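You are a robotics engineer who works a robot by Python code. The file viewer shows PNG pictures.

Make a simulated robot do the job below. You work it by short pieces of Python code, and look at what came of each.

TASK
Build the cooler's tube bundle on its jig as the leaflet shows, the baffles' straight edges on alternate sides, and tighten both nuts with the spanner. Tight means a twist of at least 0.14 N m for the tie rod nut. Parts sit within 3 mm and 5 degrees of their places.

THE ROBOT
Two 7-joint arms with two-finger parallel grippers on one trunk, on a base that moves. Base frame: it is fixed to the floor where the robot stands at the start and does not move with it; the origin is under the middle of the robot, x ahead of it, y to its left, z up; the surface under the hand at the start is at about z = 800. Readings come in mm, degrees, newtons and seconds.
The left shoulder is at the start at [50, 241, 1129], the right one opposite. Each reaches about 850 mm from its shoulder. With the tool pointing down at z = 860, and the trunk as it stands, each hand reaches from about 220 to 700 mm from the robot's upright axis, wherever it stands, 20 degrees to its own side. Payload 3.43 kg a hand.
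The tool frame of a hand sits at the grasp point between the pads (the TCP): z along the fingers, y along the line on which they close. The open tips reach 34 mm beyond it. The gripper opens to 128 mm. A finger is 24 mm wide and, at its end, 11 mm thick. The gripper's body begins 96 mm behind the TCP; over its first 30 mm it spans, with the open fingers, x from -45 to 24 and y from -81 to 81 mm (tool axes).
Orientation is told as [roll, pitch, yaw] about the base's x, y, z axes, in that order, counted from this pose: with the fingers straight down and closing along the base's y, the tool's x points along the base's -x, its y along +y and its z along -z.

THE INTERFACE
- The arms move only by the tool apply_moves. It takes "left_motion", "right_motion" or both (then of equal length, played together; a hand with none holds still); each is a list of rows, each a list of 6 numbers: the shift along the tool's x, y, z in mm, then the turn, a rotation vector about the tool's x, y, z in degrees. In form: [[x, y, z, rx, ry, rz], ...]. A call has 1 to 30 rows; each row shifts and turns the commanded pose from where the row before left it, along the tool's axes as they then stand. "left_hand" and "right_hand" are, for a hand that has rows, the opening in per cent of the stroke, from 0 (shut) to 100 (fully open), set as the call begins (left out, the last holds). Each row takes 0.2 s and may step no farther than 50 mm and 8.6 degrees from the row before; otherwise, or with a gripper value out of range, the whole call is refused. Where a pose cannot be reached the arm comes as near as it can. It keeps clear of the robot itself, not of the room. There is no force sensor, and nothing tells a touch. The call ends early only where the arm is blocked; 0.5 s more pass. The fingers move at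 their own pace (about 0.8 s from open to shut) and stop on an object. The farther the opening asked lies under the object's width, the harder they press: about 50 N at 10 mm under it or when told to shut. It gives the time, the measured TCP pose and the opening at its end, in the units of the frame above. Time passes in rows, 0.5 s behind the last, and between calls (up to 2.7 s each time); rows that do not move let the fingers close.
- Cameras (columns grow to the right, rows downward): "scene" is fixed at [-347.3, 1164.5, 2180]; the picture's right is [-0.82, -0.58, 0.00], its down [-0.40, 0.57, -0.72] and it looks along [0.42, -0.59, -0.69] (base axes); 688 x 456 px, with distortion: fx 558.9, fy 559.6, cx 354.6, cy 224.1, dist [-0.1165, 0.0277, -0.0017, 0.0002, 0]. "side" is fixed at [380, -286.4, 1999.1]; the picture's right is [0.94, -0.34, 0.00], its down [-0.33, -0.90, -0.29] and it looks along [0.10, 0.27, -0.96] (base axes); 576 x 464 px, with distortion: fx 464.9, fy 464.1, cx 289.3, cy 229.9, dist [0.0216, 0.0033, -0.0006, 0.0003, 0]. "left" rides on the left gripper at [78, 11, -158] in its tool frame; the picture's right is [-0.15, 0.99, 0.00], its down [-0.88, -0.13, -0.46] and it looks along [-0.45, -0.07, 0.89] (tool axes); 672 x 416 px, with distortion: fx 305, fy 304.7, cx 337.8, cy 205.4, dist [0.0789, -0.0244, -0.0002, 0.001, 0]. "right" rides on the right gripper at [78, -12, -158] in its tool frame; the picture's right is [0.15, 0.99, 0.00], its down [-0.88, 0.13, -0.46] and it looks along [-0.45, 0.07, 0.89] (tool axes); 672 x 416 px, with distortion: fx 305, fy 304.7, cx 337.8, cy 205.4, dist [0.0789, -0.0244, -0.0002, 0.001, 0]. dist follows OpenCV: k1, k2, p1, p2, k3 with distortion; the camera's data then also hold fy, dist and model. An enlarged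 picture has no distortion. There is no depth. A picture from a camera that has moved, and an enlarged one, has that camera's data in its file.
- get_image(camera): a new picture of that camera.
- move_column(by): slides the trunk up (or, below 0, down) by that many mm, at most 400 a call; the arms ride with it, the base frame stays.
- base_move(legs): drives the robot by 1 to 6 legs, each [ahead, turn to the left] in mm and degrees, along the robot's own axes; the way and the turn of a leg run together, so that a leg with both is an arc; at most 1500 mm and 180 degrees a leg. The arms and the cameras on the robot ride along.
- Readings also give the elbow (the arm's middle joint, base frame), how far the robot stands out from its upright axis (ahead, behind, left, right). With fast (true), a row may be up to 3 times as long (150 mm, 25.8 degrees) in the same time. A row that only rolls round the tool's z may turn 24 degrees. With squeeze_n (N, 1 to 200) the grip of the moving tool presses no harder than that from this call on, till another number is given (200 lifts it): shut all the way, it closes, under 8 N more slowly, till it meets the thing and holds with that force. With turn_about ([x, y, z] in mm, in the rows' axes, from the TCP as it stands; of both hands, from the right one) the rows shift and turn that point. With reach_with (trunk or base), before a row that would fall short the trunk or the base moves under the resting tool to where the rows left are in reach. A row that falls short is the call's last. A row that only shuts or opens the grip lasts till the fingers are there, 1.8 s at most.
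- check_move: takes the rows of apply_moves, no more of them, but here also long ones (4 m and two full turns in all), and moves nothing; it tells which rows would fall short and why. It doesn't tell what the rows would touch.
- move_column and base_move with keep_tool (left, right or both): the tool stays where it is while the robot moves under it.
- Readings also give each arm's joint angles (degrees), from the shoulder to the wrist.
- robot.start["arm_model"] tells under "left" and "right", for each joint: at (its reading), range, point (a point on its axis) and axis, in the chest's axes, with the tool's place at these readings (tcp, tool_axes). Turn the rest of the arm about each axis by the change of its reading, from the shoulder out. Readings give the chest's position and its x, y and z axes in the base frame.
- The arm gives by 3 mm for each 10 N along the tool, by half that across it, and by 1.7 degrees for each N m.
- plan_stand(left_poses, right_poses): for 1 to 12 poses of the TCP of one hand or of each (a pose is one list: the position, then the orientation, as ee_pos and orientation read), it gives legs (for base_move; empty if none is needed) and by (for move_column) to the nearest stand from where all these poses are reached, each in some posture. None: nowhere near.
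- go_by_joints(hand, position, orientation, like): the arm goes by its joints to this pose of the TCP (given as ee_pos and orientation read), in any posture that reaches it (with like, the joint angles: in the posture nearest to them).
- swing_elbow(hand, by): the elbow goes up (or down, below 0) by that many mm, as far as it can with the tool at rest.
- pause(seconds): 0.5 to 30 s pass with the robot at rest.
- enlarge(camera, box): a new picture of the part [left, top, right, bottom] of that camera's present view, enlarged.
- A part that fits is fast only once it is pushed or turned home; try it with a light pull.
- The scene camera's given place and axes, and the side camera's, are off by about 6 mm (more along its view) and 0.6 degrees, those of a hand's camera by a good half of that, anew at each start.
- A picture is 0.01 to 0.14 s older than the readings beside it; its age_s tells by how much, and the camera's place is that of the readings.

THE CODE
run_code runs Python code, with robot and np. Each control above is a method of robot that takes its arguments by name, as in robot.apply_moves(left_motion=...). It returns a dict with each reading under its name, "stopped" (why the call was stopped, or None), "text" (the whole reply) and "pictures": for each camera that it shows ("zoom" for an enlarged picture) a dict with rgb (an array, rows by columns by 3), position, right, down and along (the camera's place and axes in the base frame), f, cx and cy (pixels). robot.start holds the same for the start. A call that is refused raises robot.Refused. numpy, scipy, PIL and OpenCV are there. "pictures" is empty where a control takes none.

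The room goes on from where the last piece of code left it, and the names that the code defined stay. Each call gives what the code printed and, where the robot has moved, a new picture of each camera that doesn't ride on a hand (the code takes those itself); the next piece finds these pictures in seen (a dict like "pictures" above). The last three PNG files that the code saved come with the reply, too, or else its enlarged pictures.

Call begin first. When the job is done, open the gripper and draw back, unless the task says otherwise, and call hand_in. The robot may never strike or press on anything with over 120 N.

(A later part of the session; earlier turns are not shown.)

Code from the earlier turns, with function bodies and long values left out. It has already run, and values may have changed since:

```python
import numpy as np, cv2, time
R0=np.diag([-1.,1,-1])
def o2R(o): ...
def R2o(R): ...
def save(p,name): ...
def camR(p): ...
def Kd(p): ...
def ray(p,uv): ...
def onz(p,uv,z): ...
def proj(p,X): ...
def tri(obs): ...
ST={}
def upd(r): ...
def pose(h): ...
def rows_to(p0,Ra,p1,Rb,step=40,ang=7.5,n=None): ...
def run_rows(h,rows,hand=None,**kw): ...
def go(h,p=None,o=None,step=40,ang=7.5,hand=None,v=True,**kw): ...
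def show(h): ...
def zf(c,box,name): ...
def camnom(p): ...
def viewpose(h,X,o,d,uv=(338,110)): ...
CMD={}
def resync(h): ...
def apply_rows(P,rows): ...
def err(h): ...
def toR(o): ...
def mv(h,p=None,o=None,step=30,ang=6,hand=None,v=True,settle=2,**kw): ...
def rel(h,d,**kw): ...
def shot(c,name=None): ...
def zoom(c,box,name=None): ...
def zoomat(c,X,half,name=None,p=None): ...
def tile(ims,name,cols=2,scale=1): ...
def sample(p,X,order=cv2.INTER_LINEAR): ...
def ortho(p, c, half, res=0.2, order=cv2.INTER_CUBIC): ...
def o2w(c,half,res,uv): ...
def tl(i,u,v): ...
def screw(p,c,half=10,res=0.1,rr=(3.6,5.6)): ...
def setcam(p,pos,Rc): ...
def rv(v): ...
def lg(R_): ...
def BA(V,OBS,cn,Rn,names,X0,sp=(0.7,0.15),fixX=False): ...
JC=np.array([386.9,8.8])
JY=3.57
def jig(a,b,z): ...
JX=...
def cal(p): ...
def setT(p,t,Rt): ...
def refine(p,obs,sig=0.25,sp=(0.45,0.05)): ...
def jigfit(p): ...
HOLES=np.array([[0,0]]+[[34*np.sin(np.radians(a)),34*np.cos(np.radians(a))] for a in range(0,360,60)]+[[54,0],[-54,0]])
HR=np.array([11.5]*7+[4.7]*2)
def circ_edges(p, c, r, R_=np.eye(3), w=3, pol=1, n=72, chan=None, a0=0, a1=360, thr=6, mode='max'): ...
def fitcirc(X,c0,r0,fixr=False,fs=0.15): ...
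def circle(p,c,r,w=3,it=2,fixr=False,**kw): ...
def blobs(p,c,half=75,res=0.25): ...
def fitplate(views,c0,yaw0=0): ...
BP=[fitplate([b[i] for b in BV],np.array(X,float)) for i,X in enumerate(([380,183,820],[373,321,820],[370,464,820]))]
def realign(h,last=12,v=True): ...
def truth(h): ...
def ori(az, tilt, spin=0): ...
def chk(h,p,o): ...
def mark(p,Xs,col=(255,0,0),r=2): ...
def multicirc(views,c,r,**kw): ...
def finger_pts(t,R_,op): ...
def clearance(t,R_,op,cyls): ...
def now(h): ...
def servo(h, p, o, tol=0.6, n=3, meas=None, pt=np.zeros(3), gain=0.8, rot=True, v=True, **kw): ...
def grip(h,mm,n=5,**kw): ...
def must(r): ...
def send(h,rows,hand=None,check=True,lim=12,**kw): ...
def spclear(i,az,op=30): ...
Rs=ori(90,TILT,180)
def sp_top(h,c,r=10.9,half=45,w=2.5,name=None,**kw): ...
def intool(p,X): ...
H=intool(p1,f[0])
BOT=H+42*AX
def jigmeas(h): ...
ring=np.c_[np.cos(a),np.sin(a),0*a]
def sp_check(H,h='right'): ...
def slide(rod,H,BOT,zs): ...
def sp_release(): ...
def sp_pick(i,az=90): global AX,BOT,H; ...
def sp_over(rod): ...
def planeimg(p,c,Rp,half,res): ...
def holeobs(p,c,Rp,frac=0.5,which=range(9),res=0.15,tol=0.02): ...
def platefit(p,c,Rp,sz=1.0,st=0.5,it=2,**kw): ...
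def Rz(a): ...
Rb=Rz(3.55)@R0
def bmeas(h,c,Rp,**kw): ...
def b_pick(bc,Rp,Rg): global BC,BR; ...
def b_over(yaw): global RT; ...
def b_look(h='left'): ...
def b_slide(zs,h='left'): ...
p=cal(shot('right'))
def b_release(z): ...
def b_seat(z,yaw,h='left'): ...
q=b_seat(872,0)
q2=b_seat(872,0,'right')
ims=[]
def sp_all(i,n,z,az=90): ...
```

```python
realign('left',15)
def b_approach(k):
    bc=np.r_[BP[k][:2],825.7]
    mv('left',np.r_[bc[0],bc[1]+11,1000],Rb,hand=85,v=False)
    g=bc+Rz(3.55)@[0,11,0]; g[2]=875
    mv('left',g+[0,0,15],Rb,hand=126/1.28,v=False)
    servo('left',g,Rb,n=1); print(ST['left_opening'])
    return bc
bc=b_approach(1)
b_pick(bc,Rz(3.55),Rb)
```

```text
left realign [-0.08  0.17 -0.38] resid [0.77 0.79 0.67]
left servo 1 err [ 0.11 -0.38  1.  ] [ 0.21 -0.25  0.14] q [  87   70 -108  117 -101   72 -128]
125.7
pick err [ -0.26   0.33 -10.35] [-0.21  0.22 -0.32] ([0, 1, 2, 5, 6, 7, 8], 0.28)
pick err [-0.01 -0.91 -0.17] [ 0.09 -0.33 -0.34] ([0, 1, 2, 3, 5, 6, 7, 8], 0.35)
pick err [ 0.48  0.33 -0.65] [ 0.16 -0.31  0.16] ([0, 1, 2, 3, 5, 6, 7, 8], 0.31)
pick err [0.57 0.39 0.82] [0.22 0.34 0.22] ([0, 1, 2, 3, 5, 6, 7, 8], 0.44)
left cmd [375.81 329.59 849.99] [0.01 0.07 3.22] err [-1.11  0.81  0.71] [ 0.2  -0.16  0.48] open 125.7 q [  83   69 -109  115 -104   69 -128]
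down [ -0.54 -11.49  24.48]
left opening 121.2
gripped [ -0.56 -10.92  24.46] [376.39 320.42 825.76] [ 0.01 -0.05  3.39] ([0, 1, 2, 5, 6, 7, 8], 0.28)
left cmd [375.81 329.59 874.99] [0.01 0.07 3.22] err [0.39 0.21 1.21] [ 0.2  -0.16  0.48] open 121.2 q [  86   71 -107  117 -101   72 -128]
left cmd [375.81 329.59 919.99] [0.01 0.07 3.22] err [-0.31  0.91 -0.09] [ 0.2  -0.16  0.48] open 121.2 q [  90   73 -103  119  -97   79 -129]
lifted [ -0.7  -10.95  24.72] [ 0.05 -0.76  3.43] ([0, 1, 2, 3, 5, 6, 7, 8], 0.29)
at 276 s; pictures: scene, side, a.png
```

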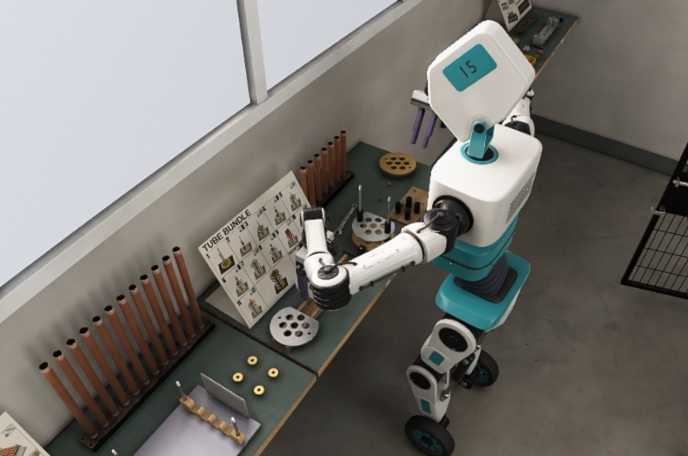

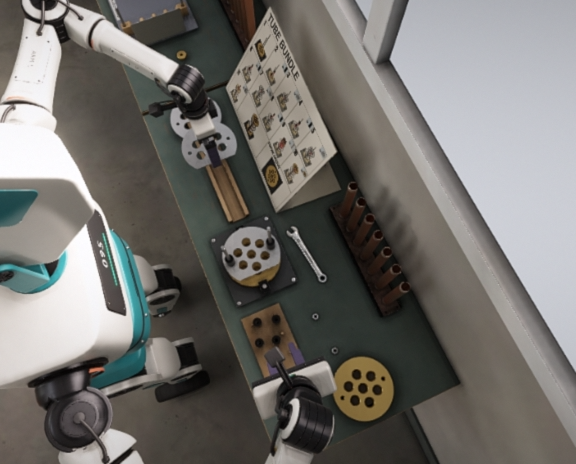

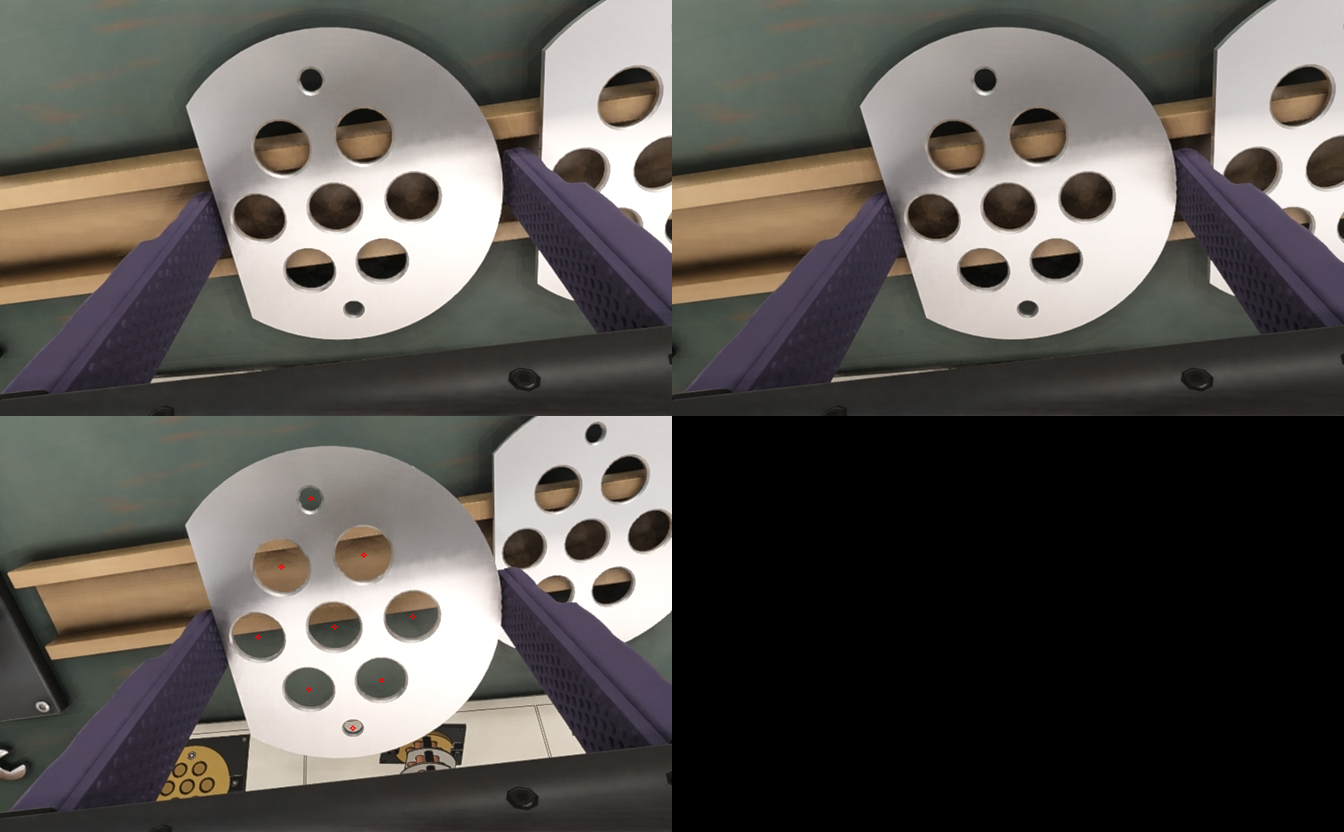

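```python
mv('left',[375,300,1090],settle=0)
mv('left',[380,200,1100],Rz(90)@R0,settle=0)
mv('left',[385,140,1100],Rz(178)@R0)
b_over(180)
```

```text
left cmd [ 375.  300. 1090.] [0.01 0.07 3.22] err [-1.4 -0.7  0.5] [ 0.2  -0.16  0.48] open 121.2 q [ 108   68  -91  119  -76  101 -124]
left cmd [ 380.  200. 1100.] [ 0.  0. 90.] err [-0.5 -0.7  0.1] [ 0.2 -0.3  0.5] open 121.2 q [113  51 -95 118 -72  94 -22]
left cmd [ 385.  140. 1100.] [ -0.   0. 178.] err [ 2.  -0.1 -0.4] [0.2  0.09 0.2 ] open 121.2 q [ 120   38 -103  114  -67   86   70]
left servo 2 err [ 0.39 -0.18 -0.23] [ 0.01 -0.07 -0.12] q [ 115   12 -104  101  -68   78   87]
(3, array([ 0.82, -0.74,  0.01, -0.03, -0.03, -0.02]), np.float64(0.06869487728864888))
rn [ 0.38 -0.07  5.91]
rf [ 0.39 -0.29  6.04]
at 289 s; pictures: scene, side, a.png
```

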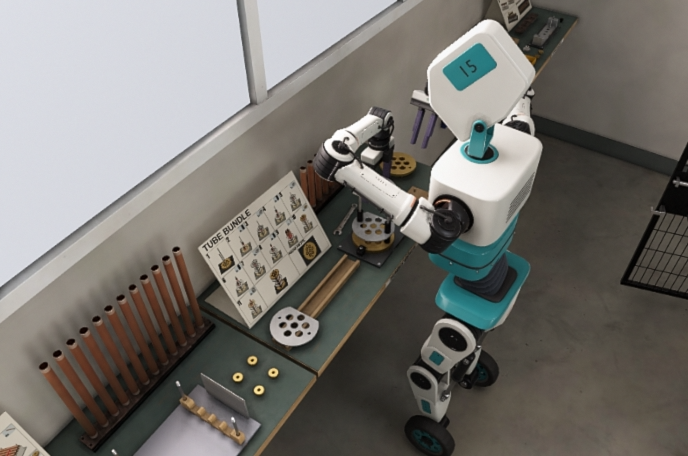

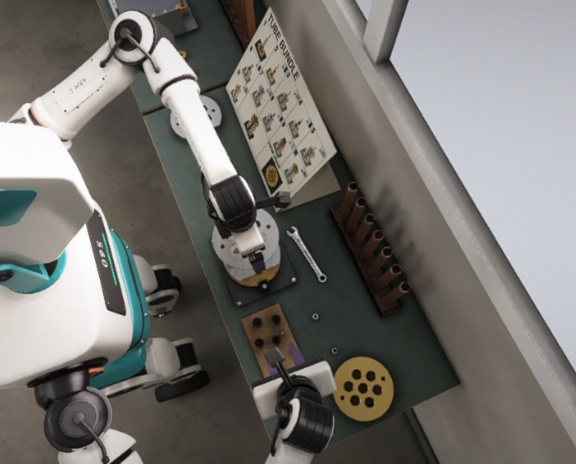

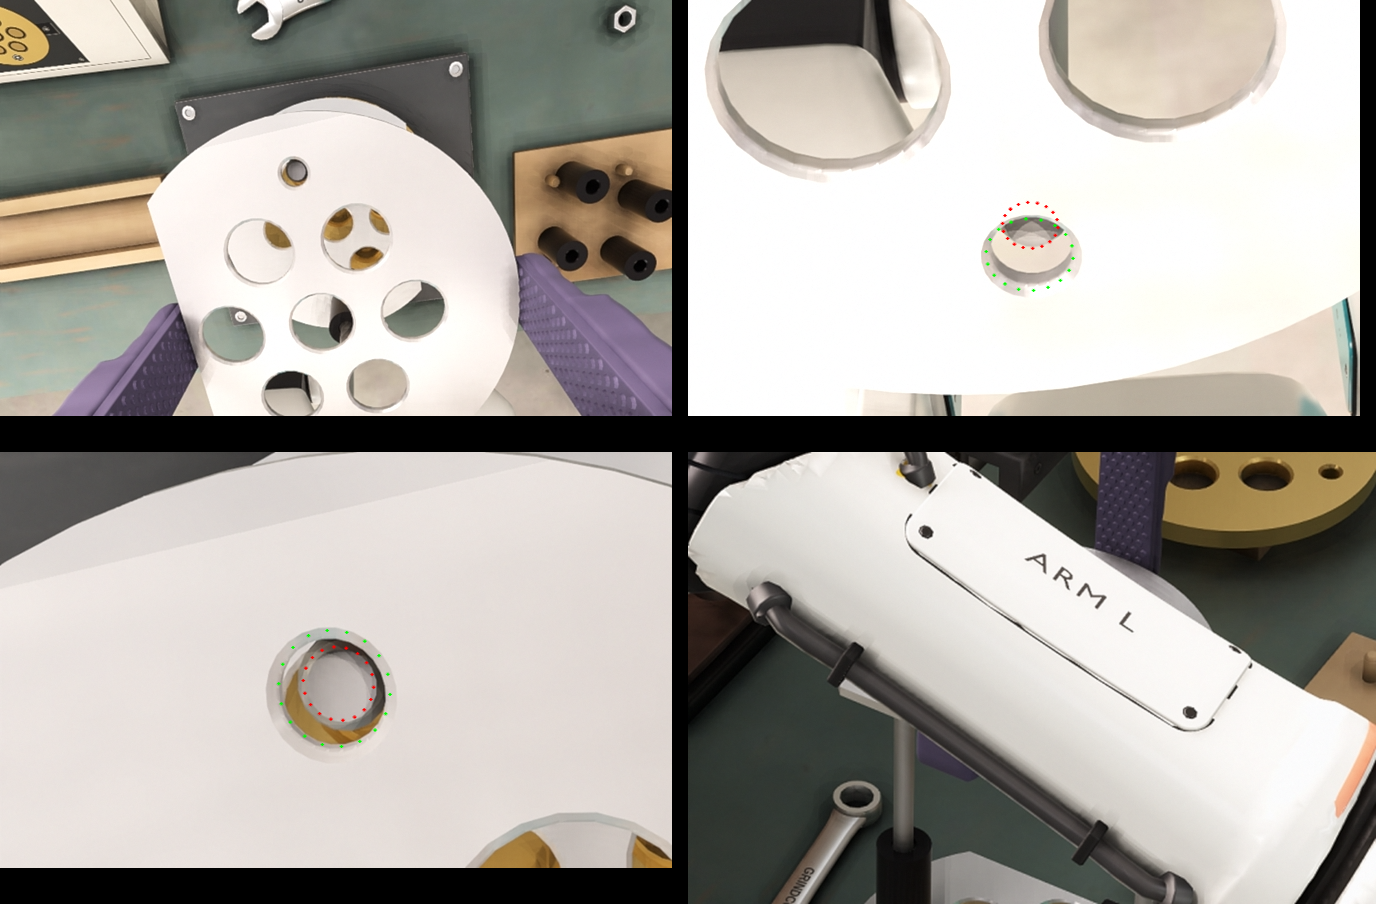

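```python
def b_slide(zs,h='left'):
    out=[]
    for zt in zs:
        t,Rt=now(h); b=t+Rt@BC
        rel(h,np.r_[0,0,zt-b[2]],step=3 if b[2]>1022 else 10,v=False)
        t,Rt=now(h); b=t+Rt@BC
        p=cal(zoomat(h,b,140))
        print('centre',b-np.r_[JC,0],'err',err(h))
        out.append(mark(p,[b+Rt@BR@np.r_[HOLES[j]+(HR[j]+0.8)*q[:2],-0] for j in range(9) for q in ring[::2]],r=1))
        if abs(b[2]-zt)>2.5: tile(out,'a.png'); raise RuntimeError('resistance')
    tile(out[-4:],'a.png')
b_slide([1024,1015])
```

```text
centre [  -1.7     0.41 1023.54] err (array([ 1.32, -0.4 , -1.43]), array([ 0.14, -0.05,  0.46]))
centre [  -0.91   -0.03 1015.32] err (array([ 1.02, -1.  , -1.69]), array([-0.06, -0.06,  0.45]))
at 291 s; pictures: scene, side, a.png
```

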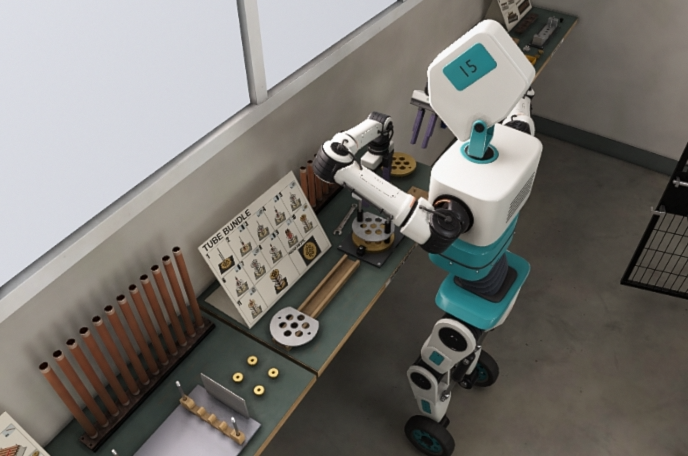

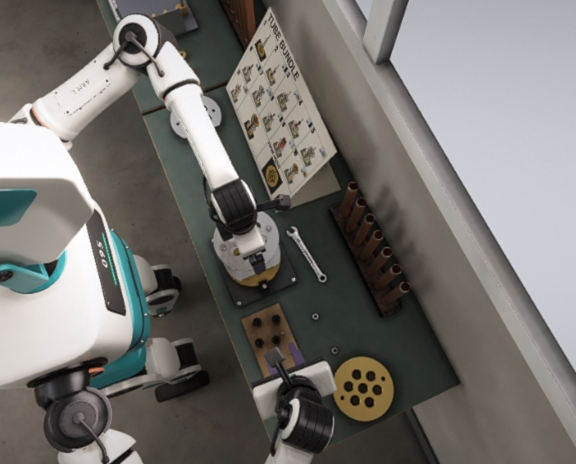

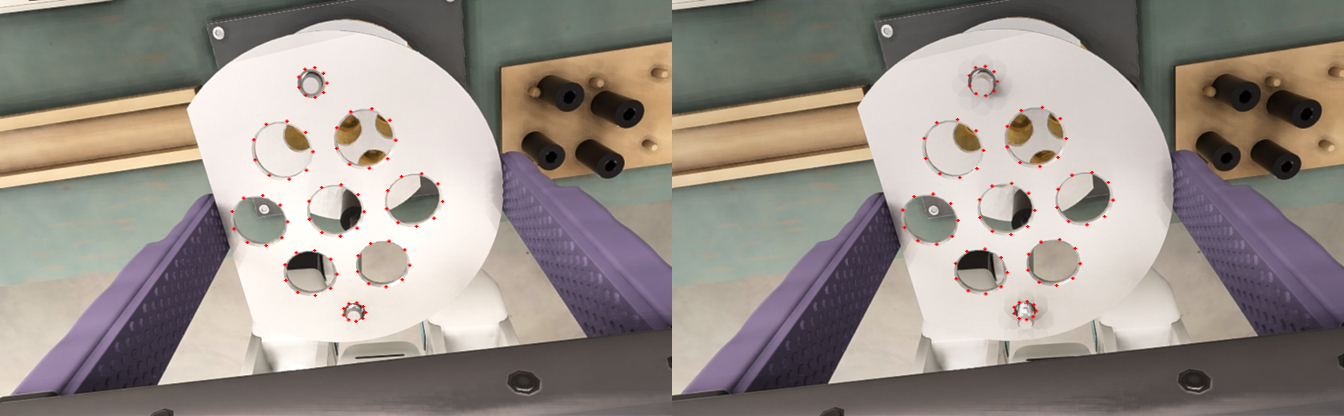

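```python
b_slide([975,940,925,919.5])
b_release(918.3)
q=b_seat(918,180)
q=mark(q,[jig(*(HOLES[j]+(HR[j]+0.8)*r_[:2]),920) for j in range(9) for r_ in ring[::2]],r=1)
mv('left',[385,140,1110],Rz(170)@R0,settle=0)
mv('left',[380,200,1100],Rz(90)@R0,settle=0)
mv('left',[370,440,1060],Rb)
tile([q,zoom('scene',[335,175,435,270])],'b.png')
```

```text
centre [ -0.79  -1.12 974.75] err (array([ 0.02, -2.  , -1.57]), array([ 0.05, -0.25,  0.45]))
centre [ -0.28   0.75 940.75] err (array([1.62, 0.2 , 0.18]), array([ 0.05, -0.25,  0.45]))
centre [ -0.44  -0.3  922.94] err (array([ 2.12, -0.8 , -2.96]), array([ 0.05, -0.25,  0.45]))
centre [  1.19   0.09 921.69] err (array([ 3.22, -0.8 , -0.12]), array([ 0.04, -0.15,  0.45]))
left opening 128.0
(4, array([ 0.45, -0.32,  0.11, -0.02, -0.02,  0.01]), np.float64(0.04894157344953143)) (array([387.25,   9.07, 918.09]), array([ 0.17, -0.2 ,  0.12]), ([0, 1, 2, 3, 4, 6], 0.06))
left cmd [ 385.  140. 1110.] [  0.   0. 170.] err [0.2 1.4 0.3] [ 0.2  -0.03  0.4 ] open 128.0 q [ 119   39 -101  113  -66   89   62]
left cmd [ 380.  200. 1100.] [ 0.  0. 90.] err [ 0.8 -0.5  0.4] [-0.1 -0.   0.3] open 128.0 q [113  50 -95 117 -71  95 -23]
left cmd [ 370.  440. 1060.] [-0.    0.    3.55] err [-0.6  1.5 -0.4] [ 0.11 -0.19  0.35] open 128.0 q [ 103   85  -90  110  -85  101 -151]
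at 309 s; pictures: scene, side, a.png, b.png
```

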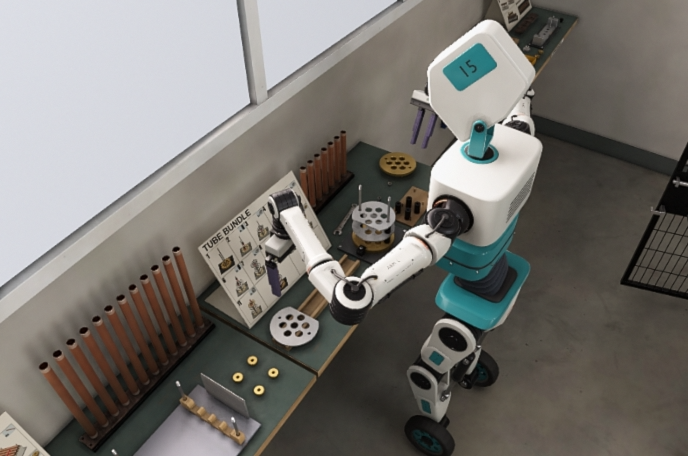

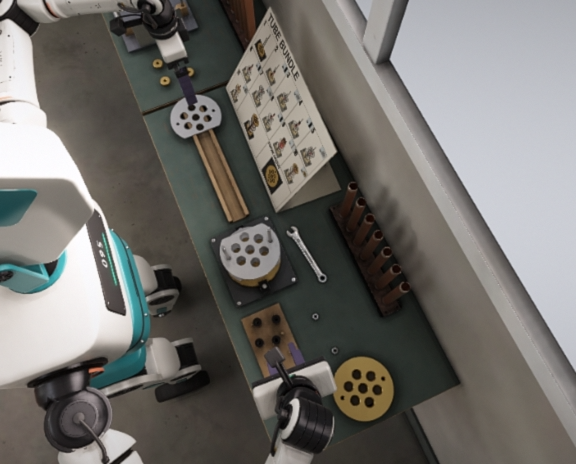

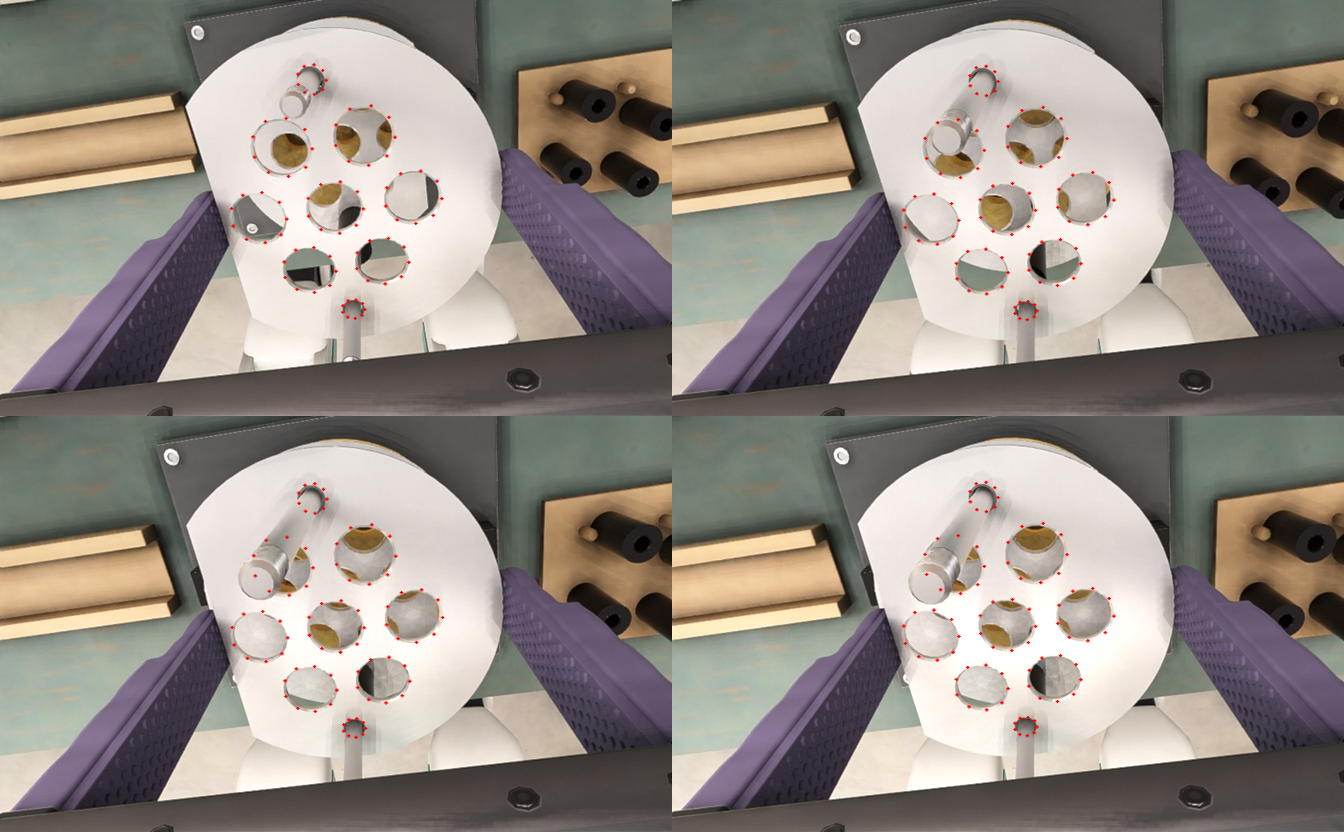

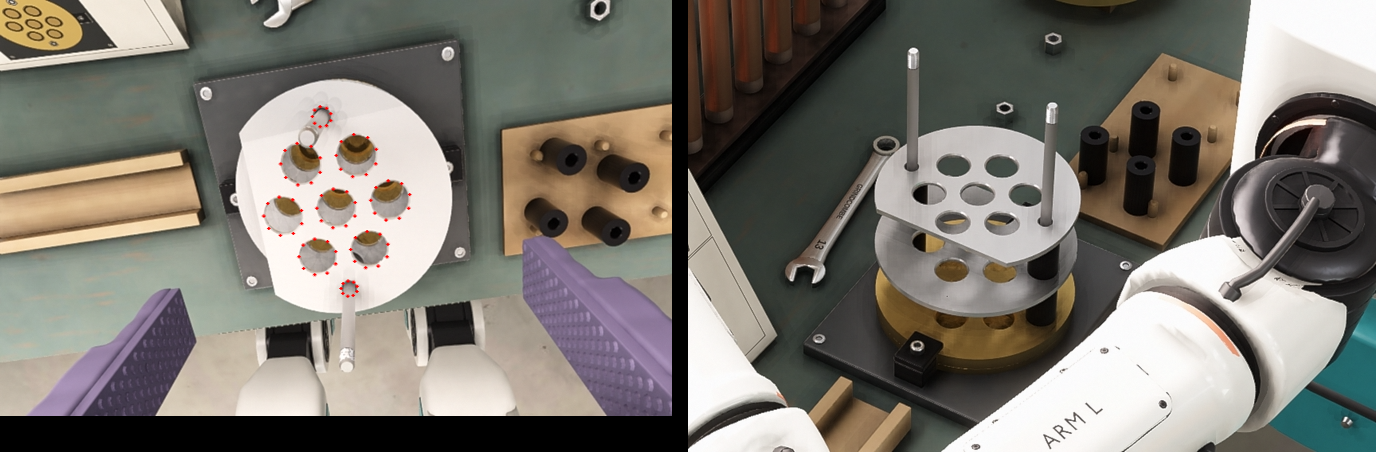

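```python
realign('right',15)
ims=[]
sp_all(7,'rf',920); sp_all(3,'rn',920)
mv('right',[380,-260,1090],Rs)
tile(ims,'b.png',3,0.6)
```

```text
right realign [-0.02  0.21  0.1 ] resid [0.78 0.9  0.58]
clear 9.065606767572064
right servo 2 err [ 0.38 -0.69  1.22] [0.02 0.01 0.06] q [ 48  58 -62 115 -96  72 -41]
right opening 21.2
H [ 5.28 -0.52 17.03] shift [-0.02 -0.01 -0.01]
right servo 3 err [-1.    0.33  0.74] [-0.07 -0.01  0.14] q [ 79  24 -62 100 -89  91 -16]
bottom [  -0.94    0.89 1019.57] err [ 1.58  0.81 -0.72] in-hand shift [-0.02  0.02 -0.01]
bottom [ -0.79   0.85 989.05] err [ 1.68  0.91 -1.25] in-hand shift [-0.01  0.05 -0.  ]
bottom [ -0.75   0.1  930.94] err [2.18 0.51 0.1 ] in-hand shift [-0.    0.04 -0.  ]
bottom [ -1.3    1.47 920.44] err [ 0.18  1.01 -1.16] in-hand shift [0.02 0.07 0.01]
right opening 31.9
clear 5.89879819680443
right servo 1 err [ 0.31 -0.24 -0.17] [ 0.05 -0.02 -0.04] q [  44   62  -63  124 -101   68  -35]
right opening 20.8
H [ 4.22 -0.48 14.89] shift [-0.   -0.01 -0.  ]
right servo 3 err [-0.56  0.85 -0.81] [ 0.01  0.03 -0.01] q [ 78  30 -62 124 -88  89   2]
bottom [  -0.5     1.47 1020.44] err [ 1.77 -0.46 -1.13] in-hand shift [ 0.   -0.02  0.  ]
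bottom [ -0.03   1.01 990.25] err [ 2.27 -1.16 -0.7 ] in-hand shift [0.01 0.   0.  ]
bottom [  0.11   0.62 930.09] err [ 2.37 -0.86 -1.15] in-hand shift [ 0.02 -0.02  0.01]
bottom [ -0.74   0.73 921.01] err [ 1.47 -1.76 -0.25] in-hand shift [0.02 0.   0.01]
right opening 31.7
right cmd [ 380. -260. 1090.] [  0.  25. -90.] err [2.  0.8 0.3] [0.  0.  0.1] open 31.7 q [ 66  71 -47 115 -70  94 -44]
at 361 s; pictures: scene, side, b.png
```

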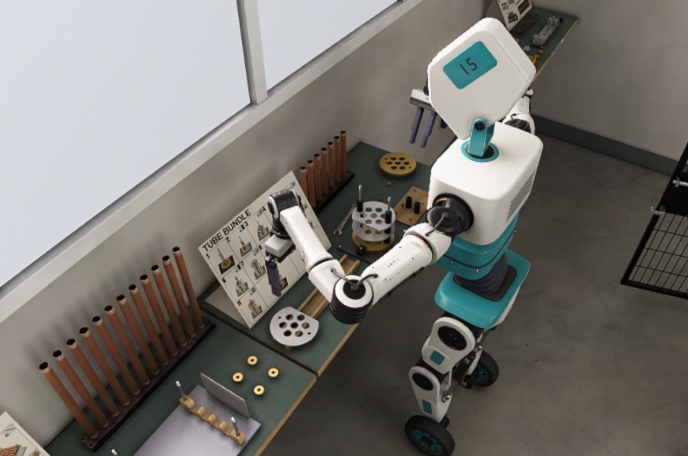

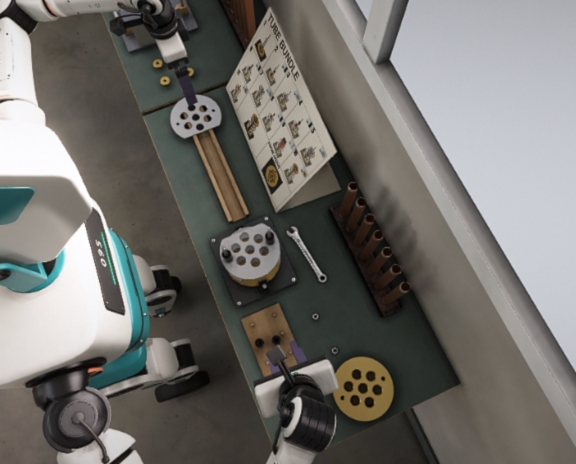

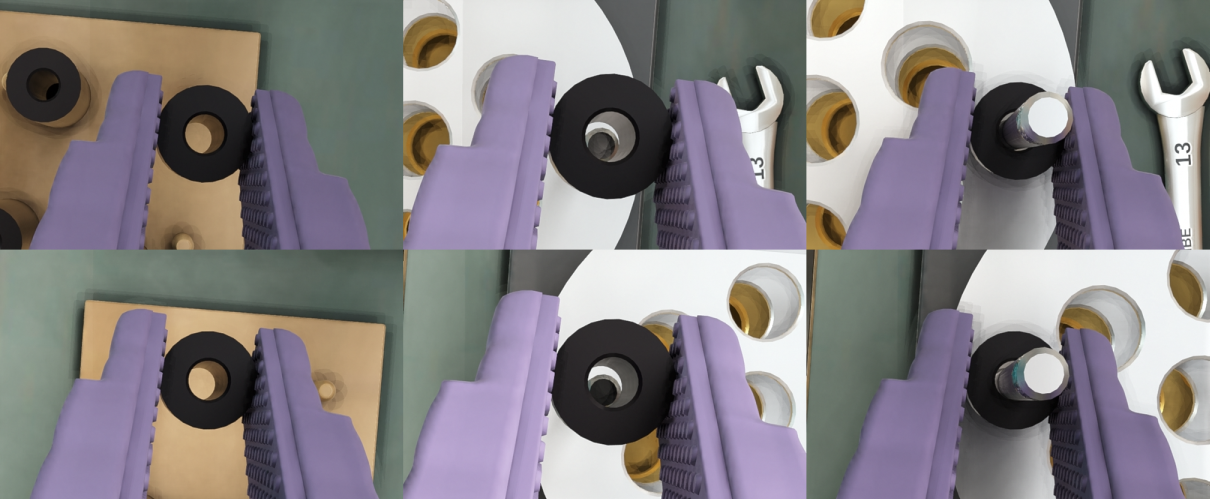

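```python
bc=b_approach(2)
b_pick(bc,Rz(3.55),Rb)
mv('left',[370,440,1090],settle=0); mv('left',[380,200,1100],settle=0)
b_over(0)
```

```text
left servo 1 err [ 0.24 -0.33  0.59] [-0.03 -0.21  0.06] q [  81   85 -102  104  -96   70 -156]
125.9
pick err [ 0.12  0.81 -9.91] [ 0.02  0.17 -0.14] ([0, 1, 2, 3, 5, 6, 7, 8], 0.21)
pick err [ 0.86 -0.5  -0.2 ] [ 0.05  0.11 -0.12] ([0, 1, 2, 3, 5, 6, 7, 8], 0.28)
pick err [-0.5  -0.96  1.22] [-0.13 -0.58 -0.18] ([0, 1, 2, 3, 5, 6, 7, 8], 0.29)
pick err [ 0.23 -0.33  0.26] [0.01 0.25 0.35] ([0, 1, 2, 3, 5, 6, 7, 8], 0.32)
left cmd [368.68 467.47 850.93] [-0.08  0.11  3.08] err [-2.38 -0.47 -0.63] [ 0.09 -0.21  0.62] open 125.9 q [  78   83 -104  102  -97   66 -156]
down [ -0.84 -11.79  25.04]
left opening 121.2
gripped [ -0.77 -11.01  25.06] [368.28 457.76 825.89] [-0.   -0.09  3.52] ([0, 1, 2, 3, 5, 6, 7, 8], 0.32)
left cmd [368.68 467.47 875.93] [-0.08  0.11  3.08] err [-1.18  0.73 -1.33] [ 0.1  -0.31  0.62] open 121.2 q [  80   85 -101  104  -96   70 -156]
left cmd [368.68 467.47 920.93] [-0.08  0.11  3.08] err [-2.58 -0.77  0.27] [ 0.09 -0.21  0.62] open 121.2 q [  84   87  -97  107  -94   78 -156]
lifted [ -0.93 -11.04  25.18] [ 0.06 -0.77  3.59] ([0, 1, 2, 3, 5, 6, 7, 8], 0.28)
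left cmd [ 370.  440. 1090.] [-0.08  0.11  3.08] err [-3.4 -0.8 -0.8] [ 0.1  -0.31  0.62] open 121.2 q [  98   84  -81  110  -84  106 -150]
left cmd [ 380.  200. 1100.] [-0.08  0.11  3.08] err [-0.3 -1.9 -0.2] [ 0.09 -0.21  0.62] open 121.2 q [ 100   50  -80  118  -76  102 -107]
left servo 3 err [-0.27 -0.13 -0.19] [-0.17  0.25  0.02] q [ 98  18 -86 103 -80  94 -90]
(2, array([-0.67,  0.14,  0.11,  0.01,  0.03, -0.01]), np.float64(0.05872602913877906))
rn [-0.27 -0.14  6.26]
rf [-0.28 -0.11  5.77]
at 383 s; pictures: scene, side, a.png
```

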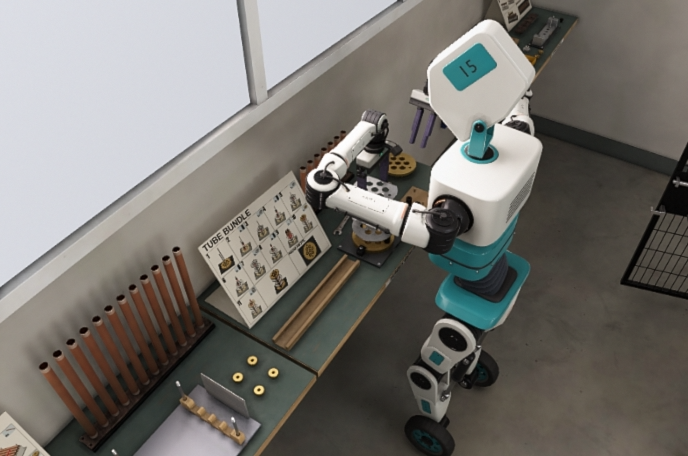

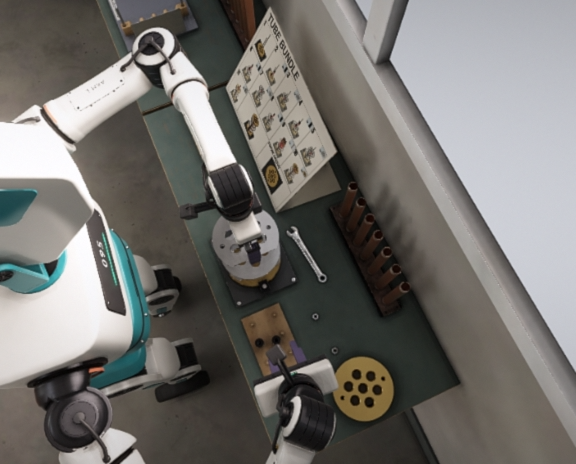

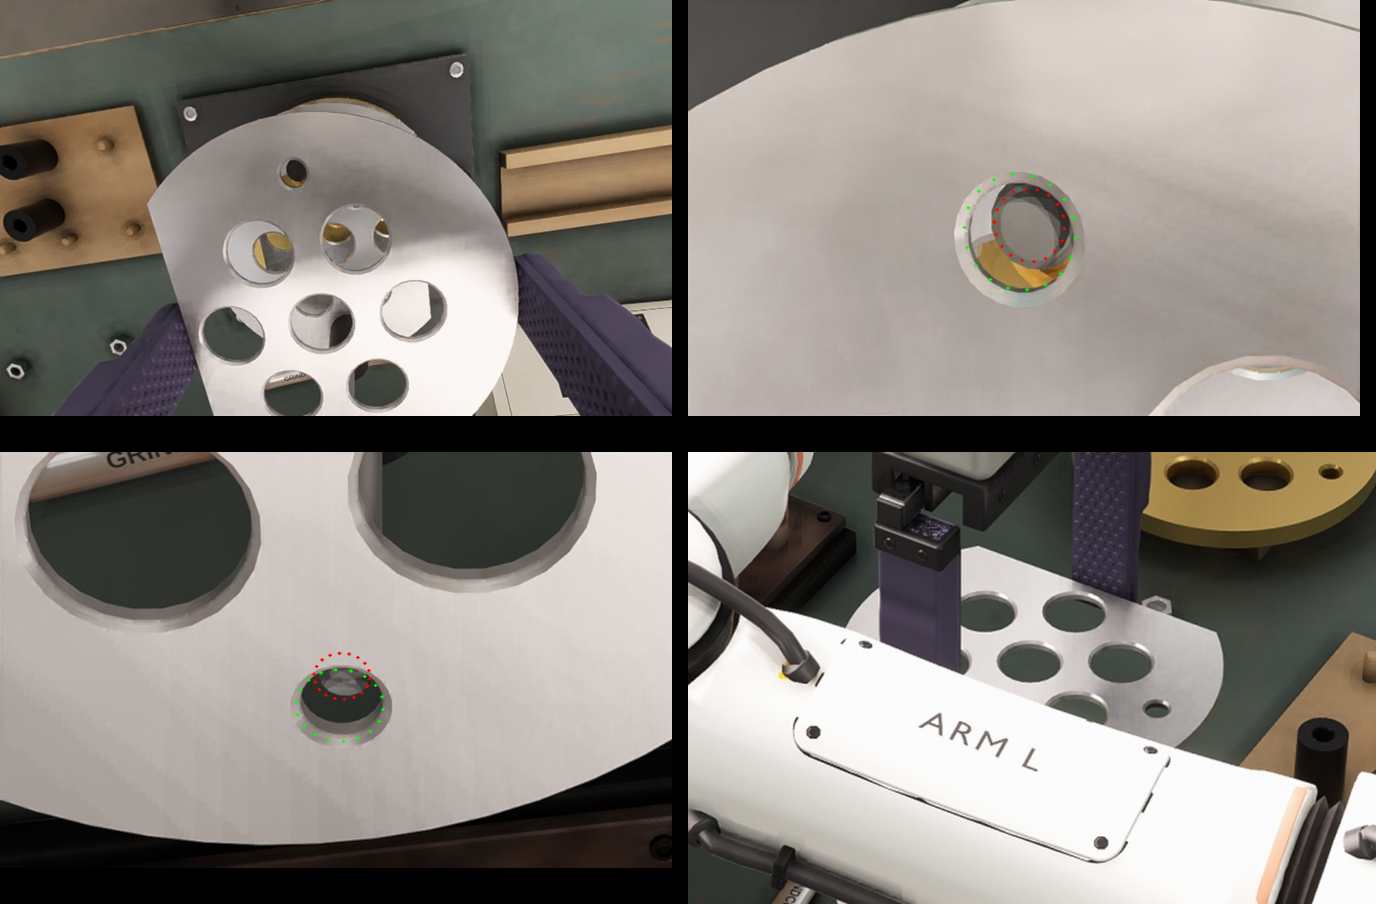

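```python
b_slide([1024,1015])
```

```text
centre [   0.09    0.28 1023.13] err (array([ 2.9 ,  0.63, -1.86]), array([0.23, 0.16, 0.41]))
centre [  -0.32    0.39 1016.11] err (array([ 1.3 ,  0.83, -0.93]), array([0.23, 0.16, 0.51]))
at 385 s; pictures: scene, side, a.png
```

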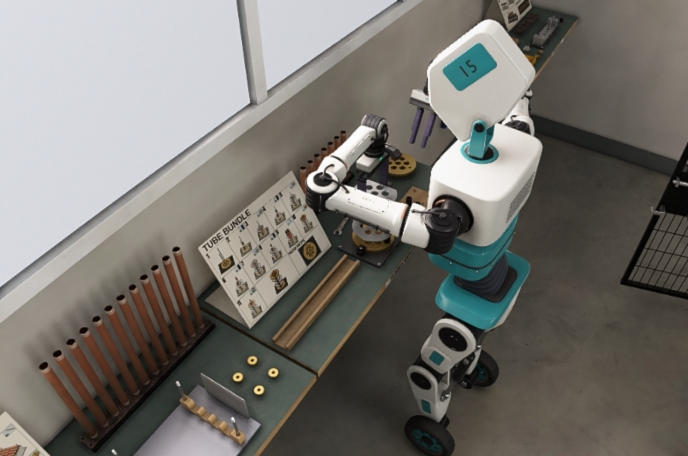

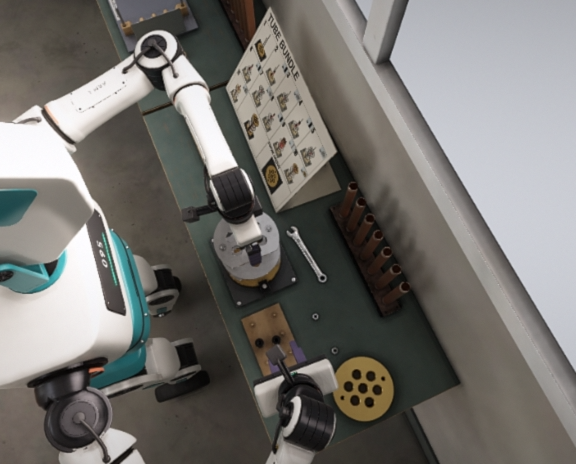

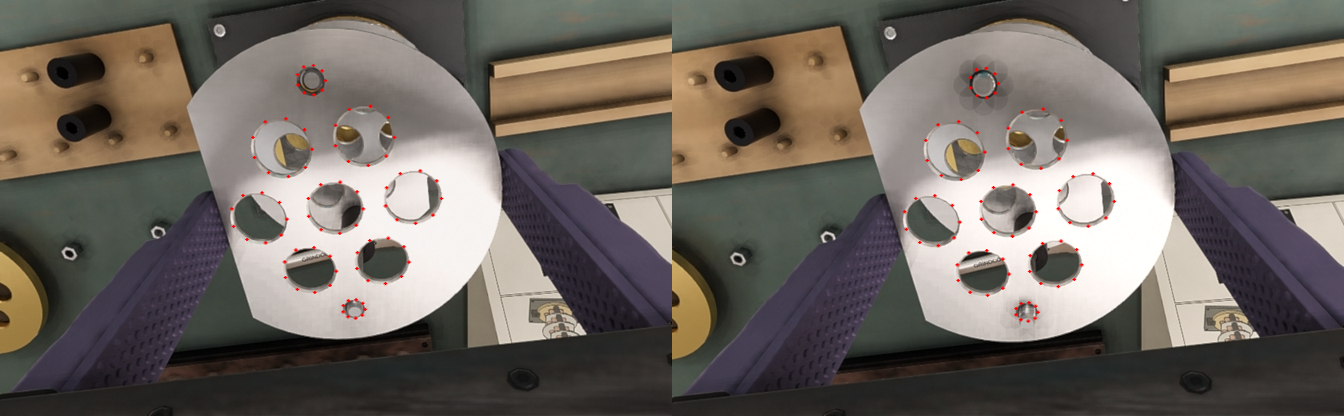

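```python
b_slide([985,972,965.5])
b_release(964.3)
q=b_seat(964,0)
q=mark(q,[jig(*(HOLES[j]+(HR[j]+0.8)*r_[:2]),966) for j in range(9) for r_ in ring[::2]],r=1)
mv('left',[370,440,1060],Rb)
ims=[q]
sp_all(6,'rf',966,az=78); sp_all(2,'rn',966)
mv('right',[380,-260,1090],Rs)
ims.append(zoom('scene',[335,175,435,270]))
tile(ims,'b.png',3,0.6)
```

```text
centre [ -0.67   0.58 984.55] err (array([ 1.1 ,  1.33, -0.91]), array([0.23, 0.16, 0.51]))
centre [ -0.25  -0.37 971.82] err (array([ 2.  ,  0.73, -1.37]), array([0.23, 0.16, 0.41]))
centre [  0.2   -0.06 966.11] err (array([ 2.4 ,  0.73, -0.45]), array([0.23, 0.06, 0.51]))
left opening 127.8
(2, array([ 0.08,  0.34, -0.17,  0.02, -0.01, -0.02]), np.float64(0.08879280346340841)) (array([387.12,   8.6 , 964.97]), array([-0.51, -0.02, -0.16]), ([0, 1, 2, 3, 4, 5, 6], 0.08))
left cmd [ 370.  440. 1060.] [0.   0.   3.55] err [-1.5  0.1  1.6] [0.2  0.01 0.55] open 127.8 q [  92   85  -78  110  -85  103 -150]
clear 4.3026592502052345
right servo 2 err [-0.17 -0.36 -0.62] [-0.03  0.23  0.04] q [ 43  70 -60 121 -97  64 -33]
right opening 21.1
H [ 3.22 -0.48 14.78] shift [ 0.02 -0.02  0.01]
right servo 2 err [0.05 0.29 0.49] [ 0.06 -0.17  0.03] q [ 79  24 -63 100 -89  90 -16]
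bottom [  -0.05    1.36 1020.45] err [ 1.16  0.3  -1.56] in-hand shift [0.02 0.03 0.01]
bottom [  0.85   1.31 989.61] err [ 2.16 -0.   -2.41] in-hand shift [0.01 0.01 0.  ]
bottom [ -0.25   1.26 976.02] err [ 1.36  0.7  -1.8 ] in-hand shift [0.   0.02 0.  ]
bottom [ -0.87   0.63 967.89] err [-0.14 -1.   -0.49] in-hand shift [0.01 0.03 0.  ]
right opening 32.1
clear 31.196148145733208
right servo 2 err [0.65 0.21 0.63] [0.15 0.   0.04] q [ 43  72 -62 125 -94  64 -44]
right opening 20.9
H [ 4.21 -0.52 14.83] shift [-0.   -0.04 -0.  ]
right servo 3 err [-0.6  -0.48  0.48] [ 0.04  0.03 -0.05] q [ 78  30 -62 124 -88  88   2]
bottom [  -0.19    0.55 1020.03] err [ 1.47  0.48 -2.04] in-hand shift [ 0.01 -0.03  0.  ]
bottom [ -0.21   0.41 989.34] err [ 0.67 -0.12 -2.51] in-hand shift [ 0.01 -0.    0.  ]
bottom [ -0.86   0.44 976.78] err [ 0.27  1.58 -1.97] in-hand shift [ 0.02 -0.    0.01]
bottom [  0.53   0.38 965.99] err [ 2.07  0.88 -2.5 ] in-hand shift [ 0.   -0.01  0.  ]
right opening 31.8
right cmd [ 380. -260. 1090.] [  0.  25. -90.] err [ 1.4  1.  -2.4] [0.4 0.  0.1] open 31.8 q [ 67  72 -48 115 -69  94 -45]
at 447 s; pictures: scene, side, a.png, b.png
```

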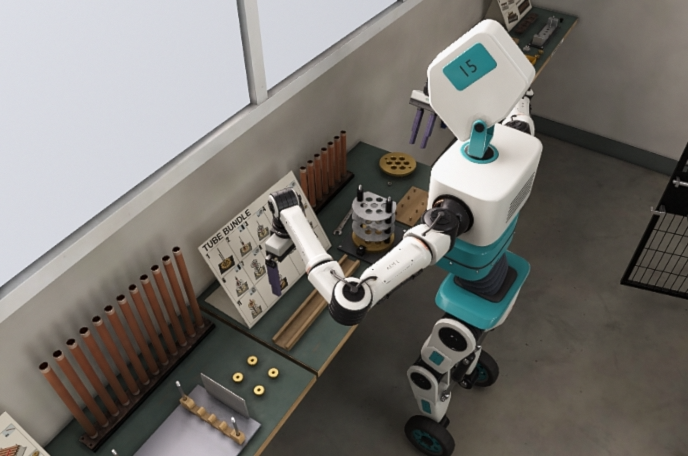

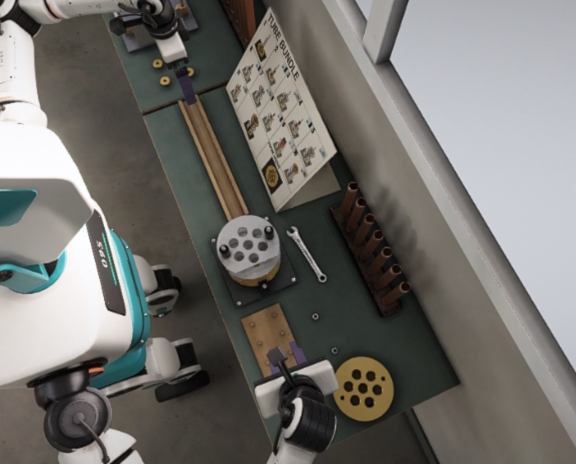

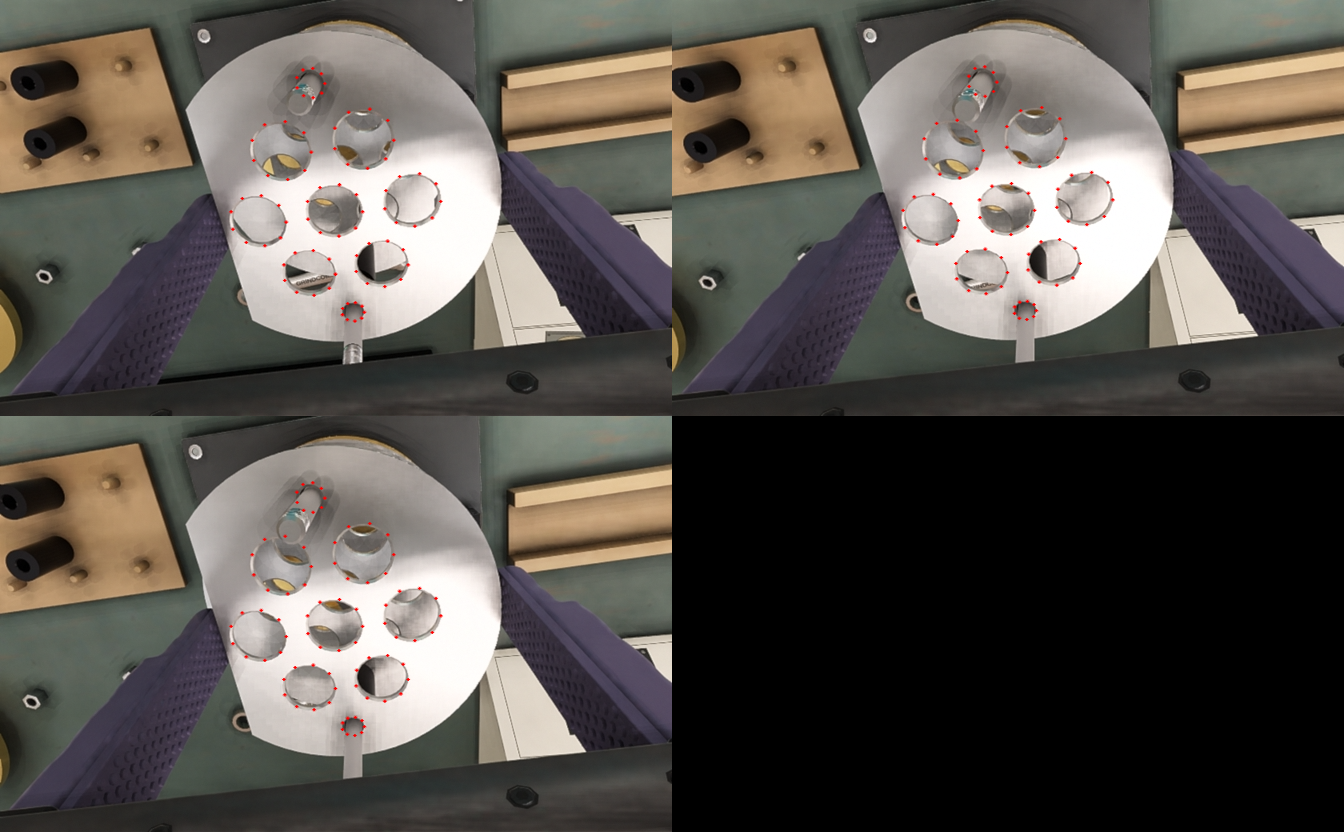

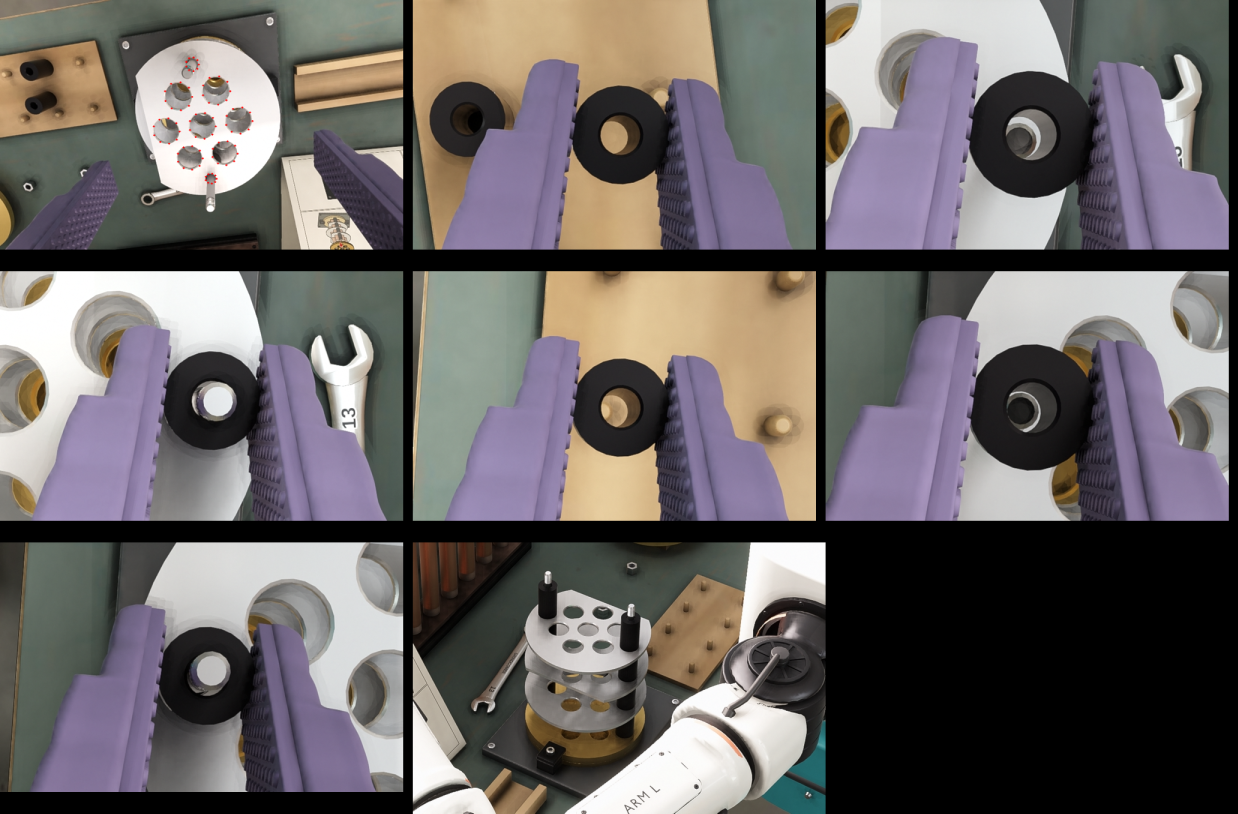

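```python
realign('right',15); realign('left',10)
TV=[]
mv('right',[480,-220,1120],ori(45,20,180),hand=100)
for t,R_ in (([560,-160,1130],ori(0,40,180)),([590,-40,1130],ori(0,45,180)),([560,-260,1080],ori(30,60,180))):
    mv('right',t,R_); f=shot('right'); TV.append((cal(f),cal(zoomat('right',[670,-90,1008],150,p=f))))
tile([p for v in TV for p in v],'a.png')
```

```text
right realign [0.26 0.02 0.01] resid [0.86 0.88 0.87]
left realign [0.19 0.04 0.5 ] resid [0.8  0.77 0.97]
right cmd [ 480. -220. 1120.] [   0.   20. -135.] err [ 1.4 -0.6  1.2] [-0.14  0.14 -0.2 ] open 128.0 q [ 80  53 -55 108 -91  98   8]
right cmd [ 560. -160. 1130.] [  0.  40. 180.] err [-0.8 -1.3 -0.2] [-0.23 -0.1   0.01] open 128.0 q [  81   38  -63  112 -127   96   62]
right cmd [ 590.  -40. 1130.] [  0.  45. 180.] err [ 0.5 -4.5  1.2] [ 0.07 -0.1   0.17] open 128.0 q [  83   18  -70   99 -138   96   69]
right cmd [ 560. -260. 1080.] [   0.   60. -150.] err [-0.6 -0.6 -0.7] [-0.04 -0.03  0.11] open 128.0 q [  63   76  -65  116 -111   33   17]
at 455 s; pictures: scene, side, a.png
```

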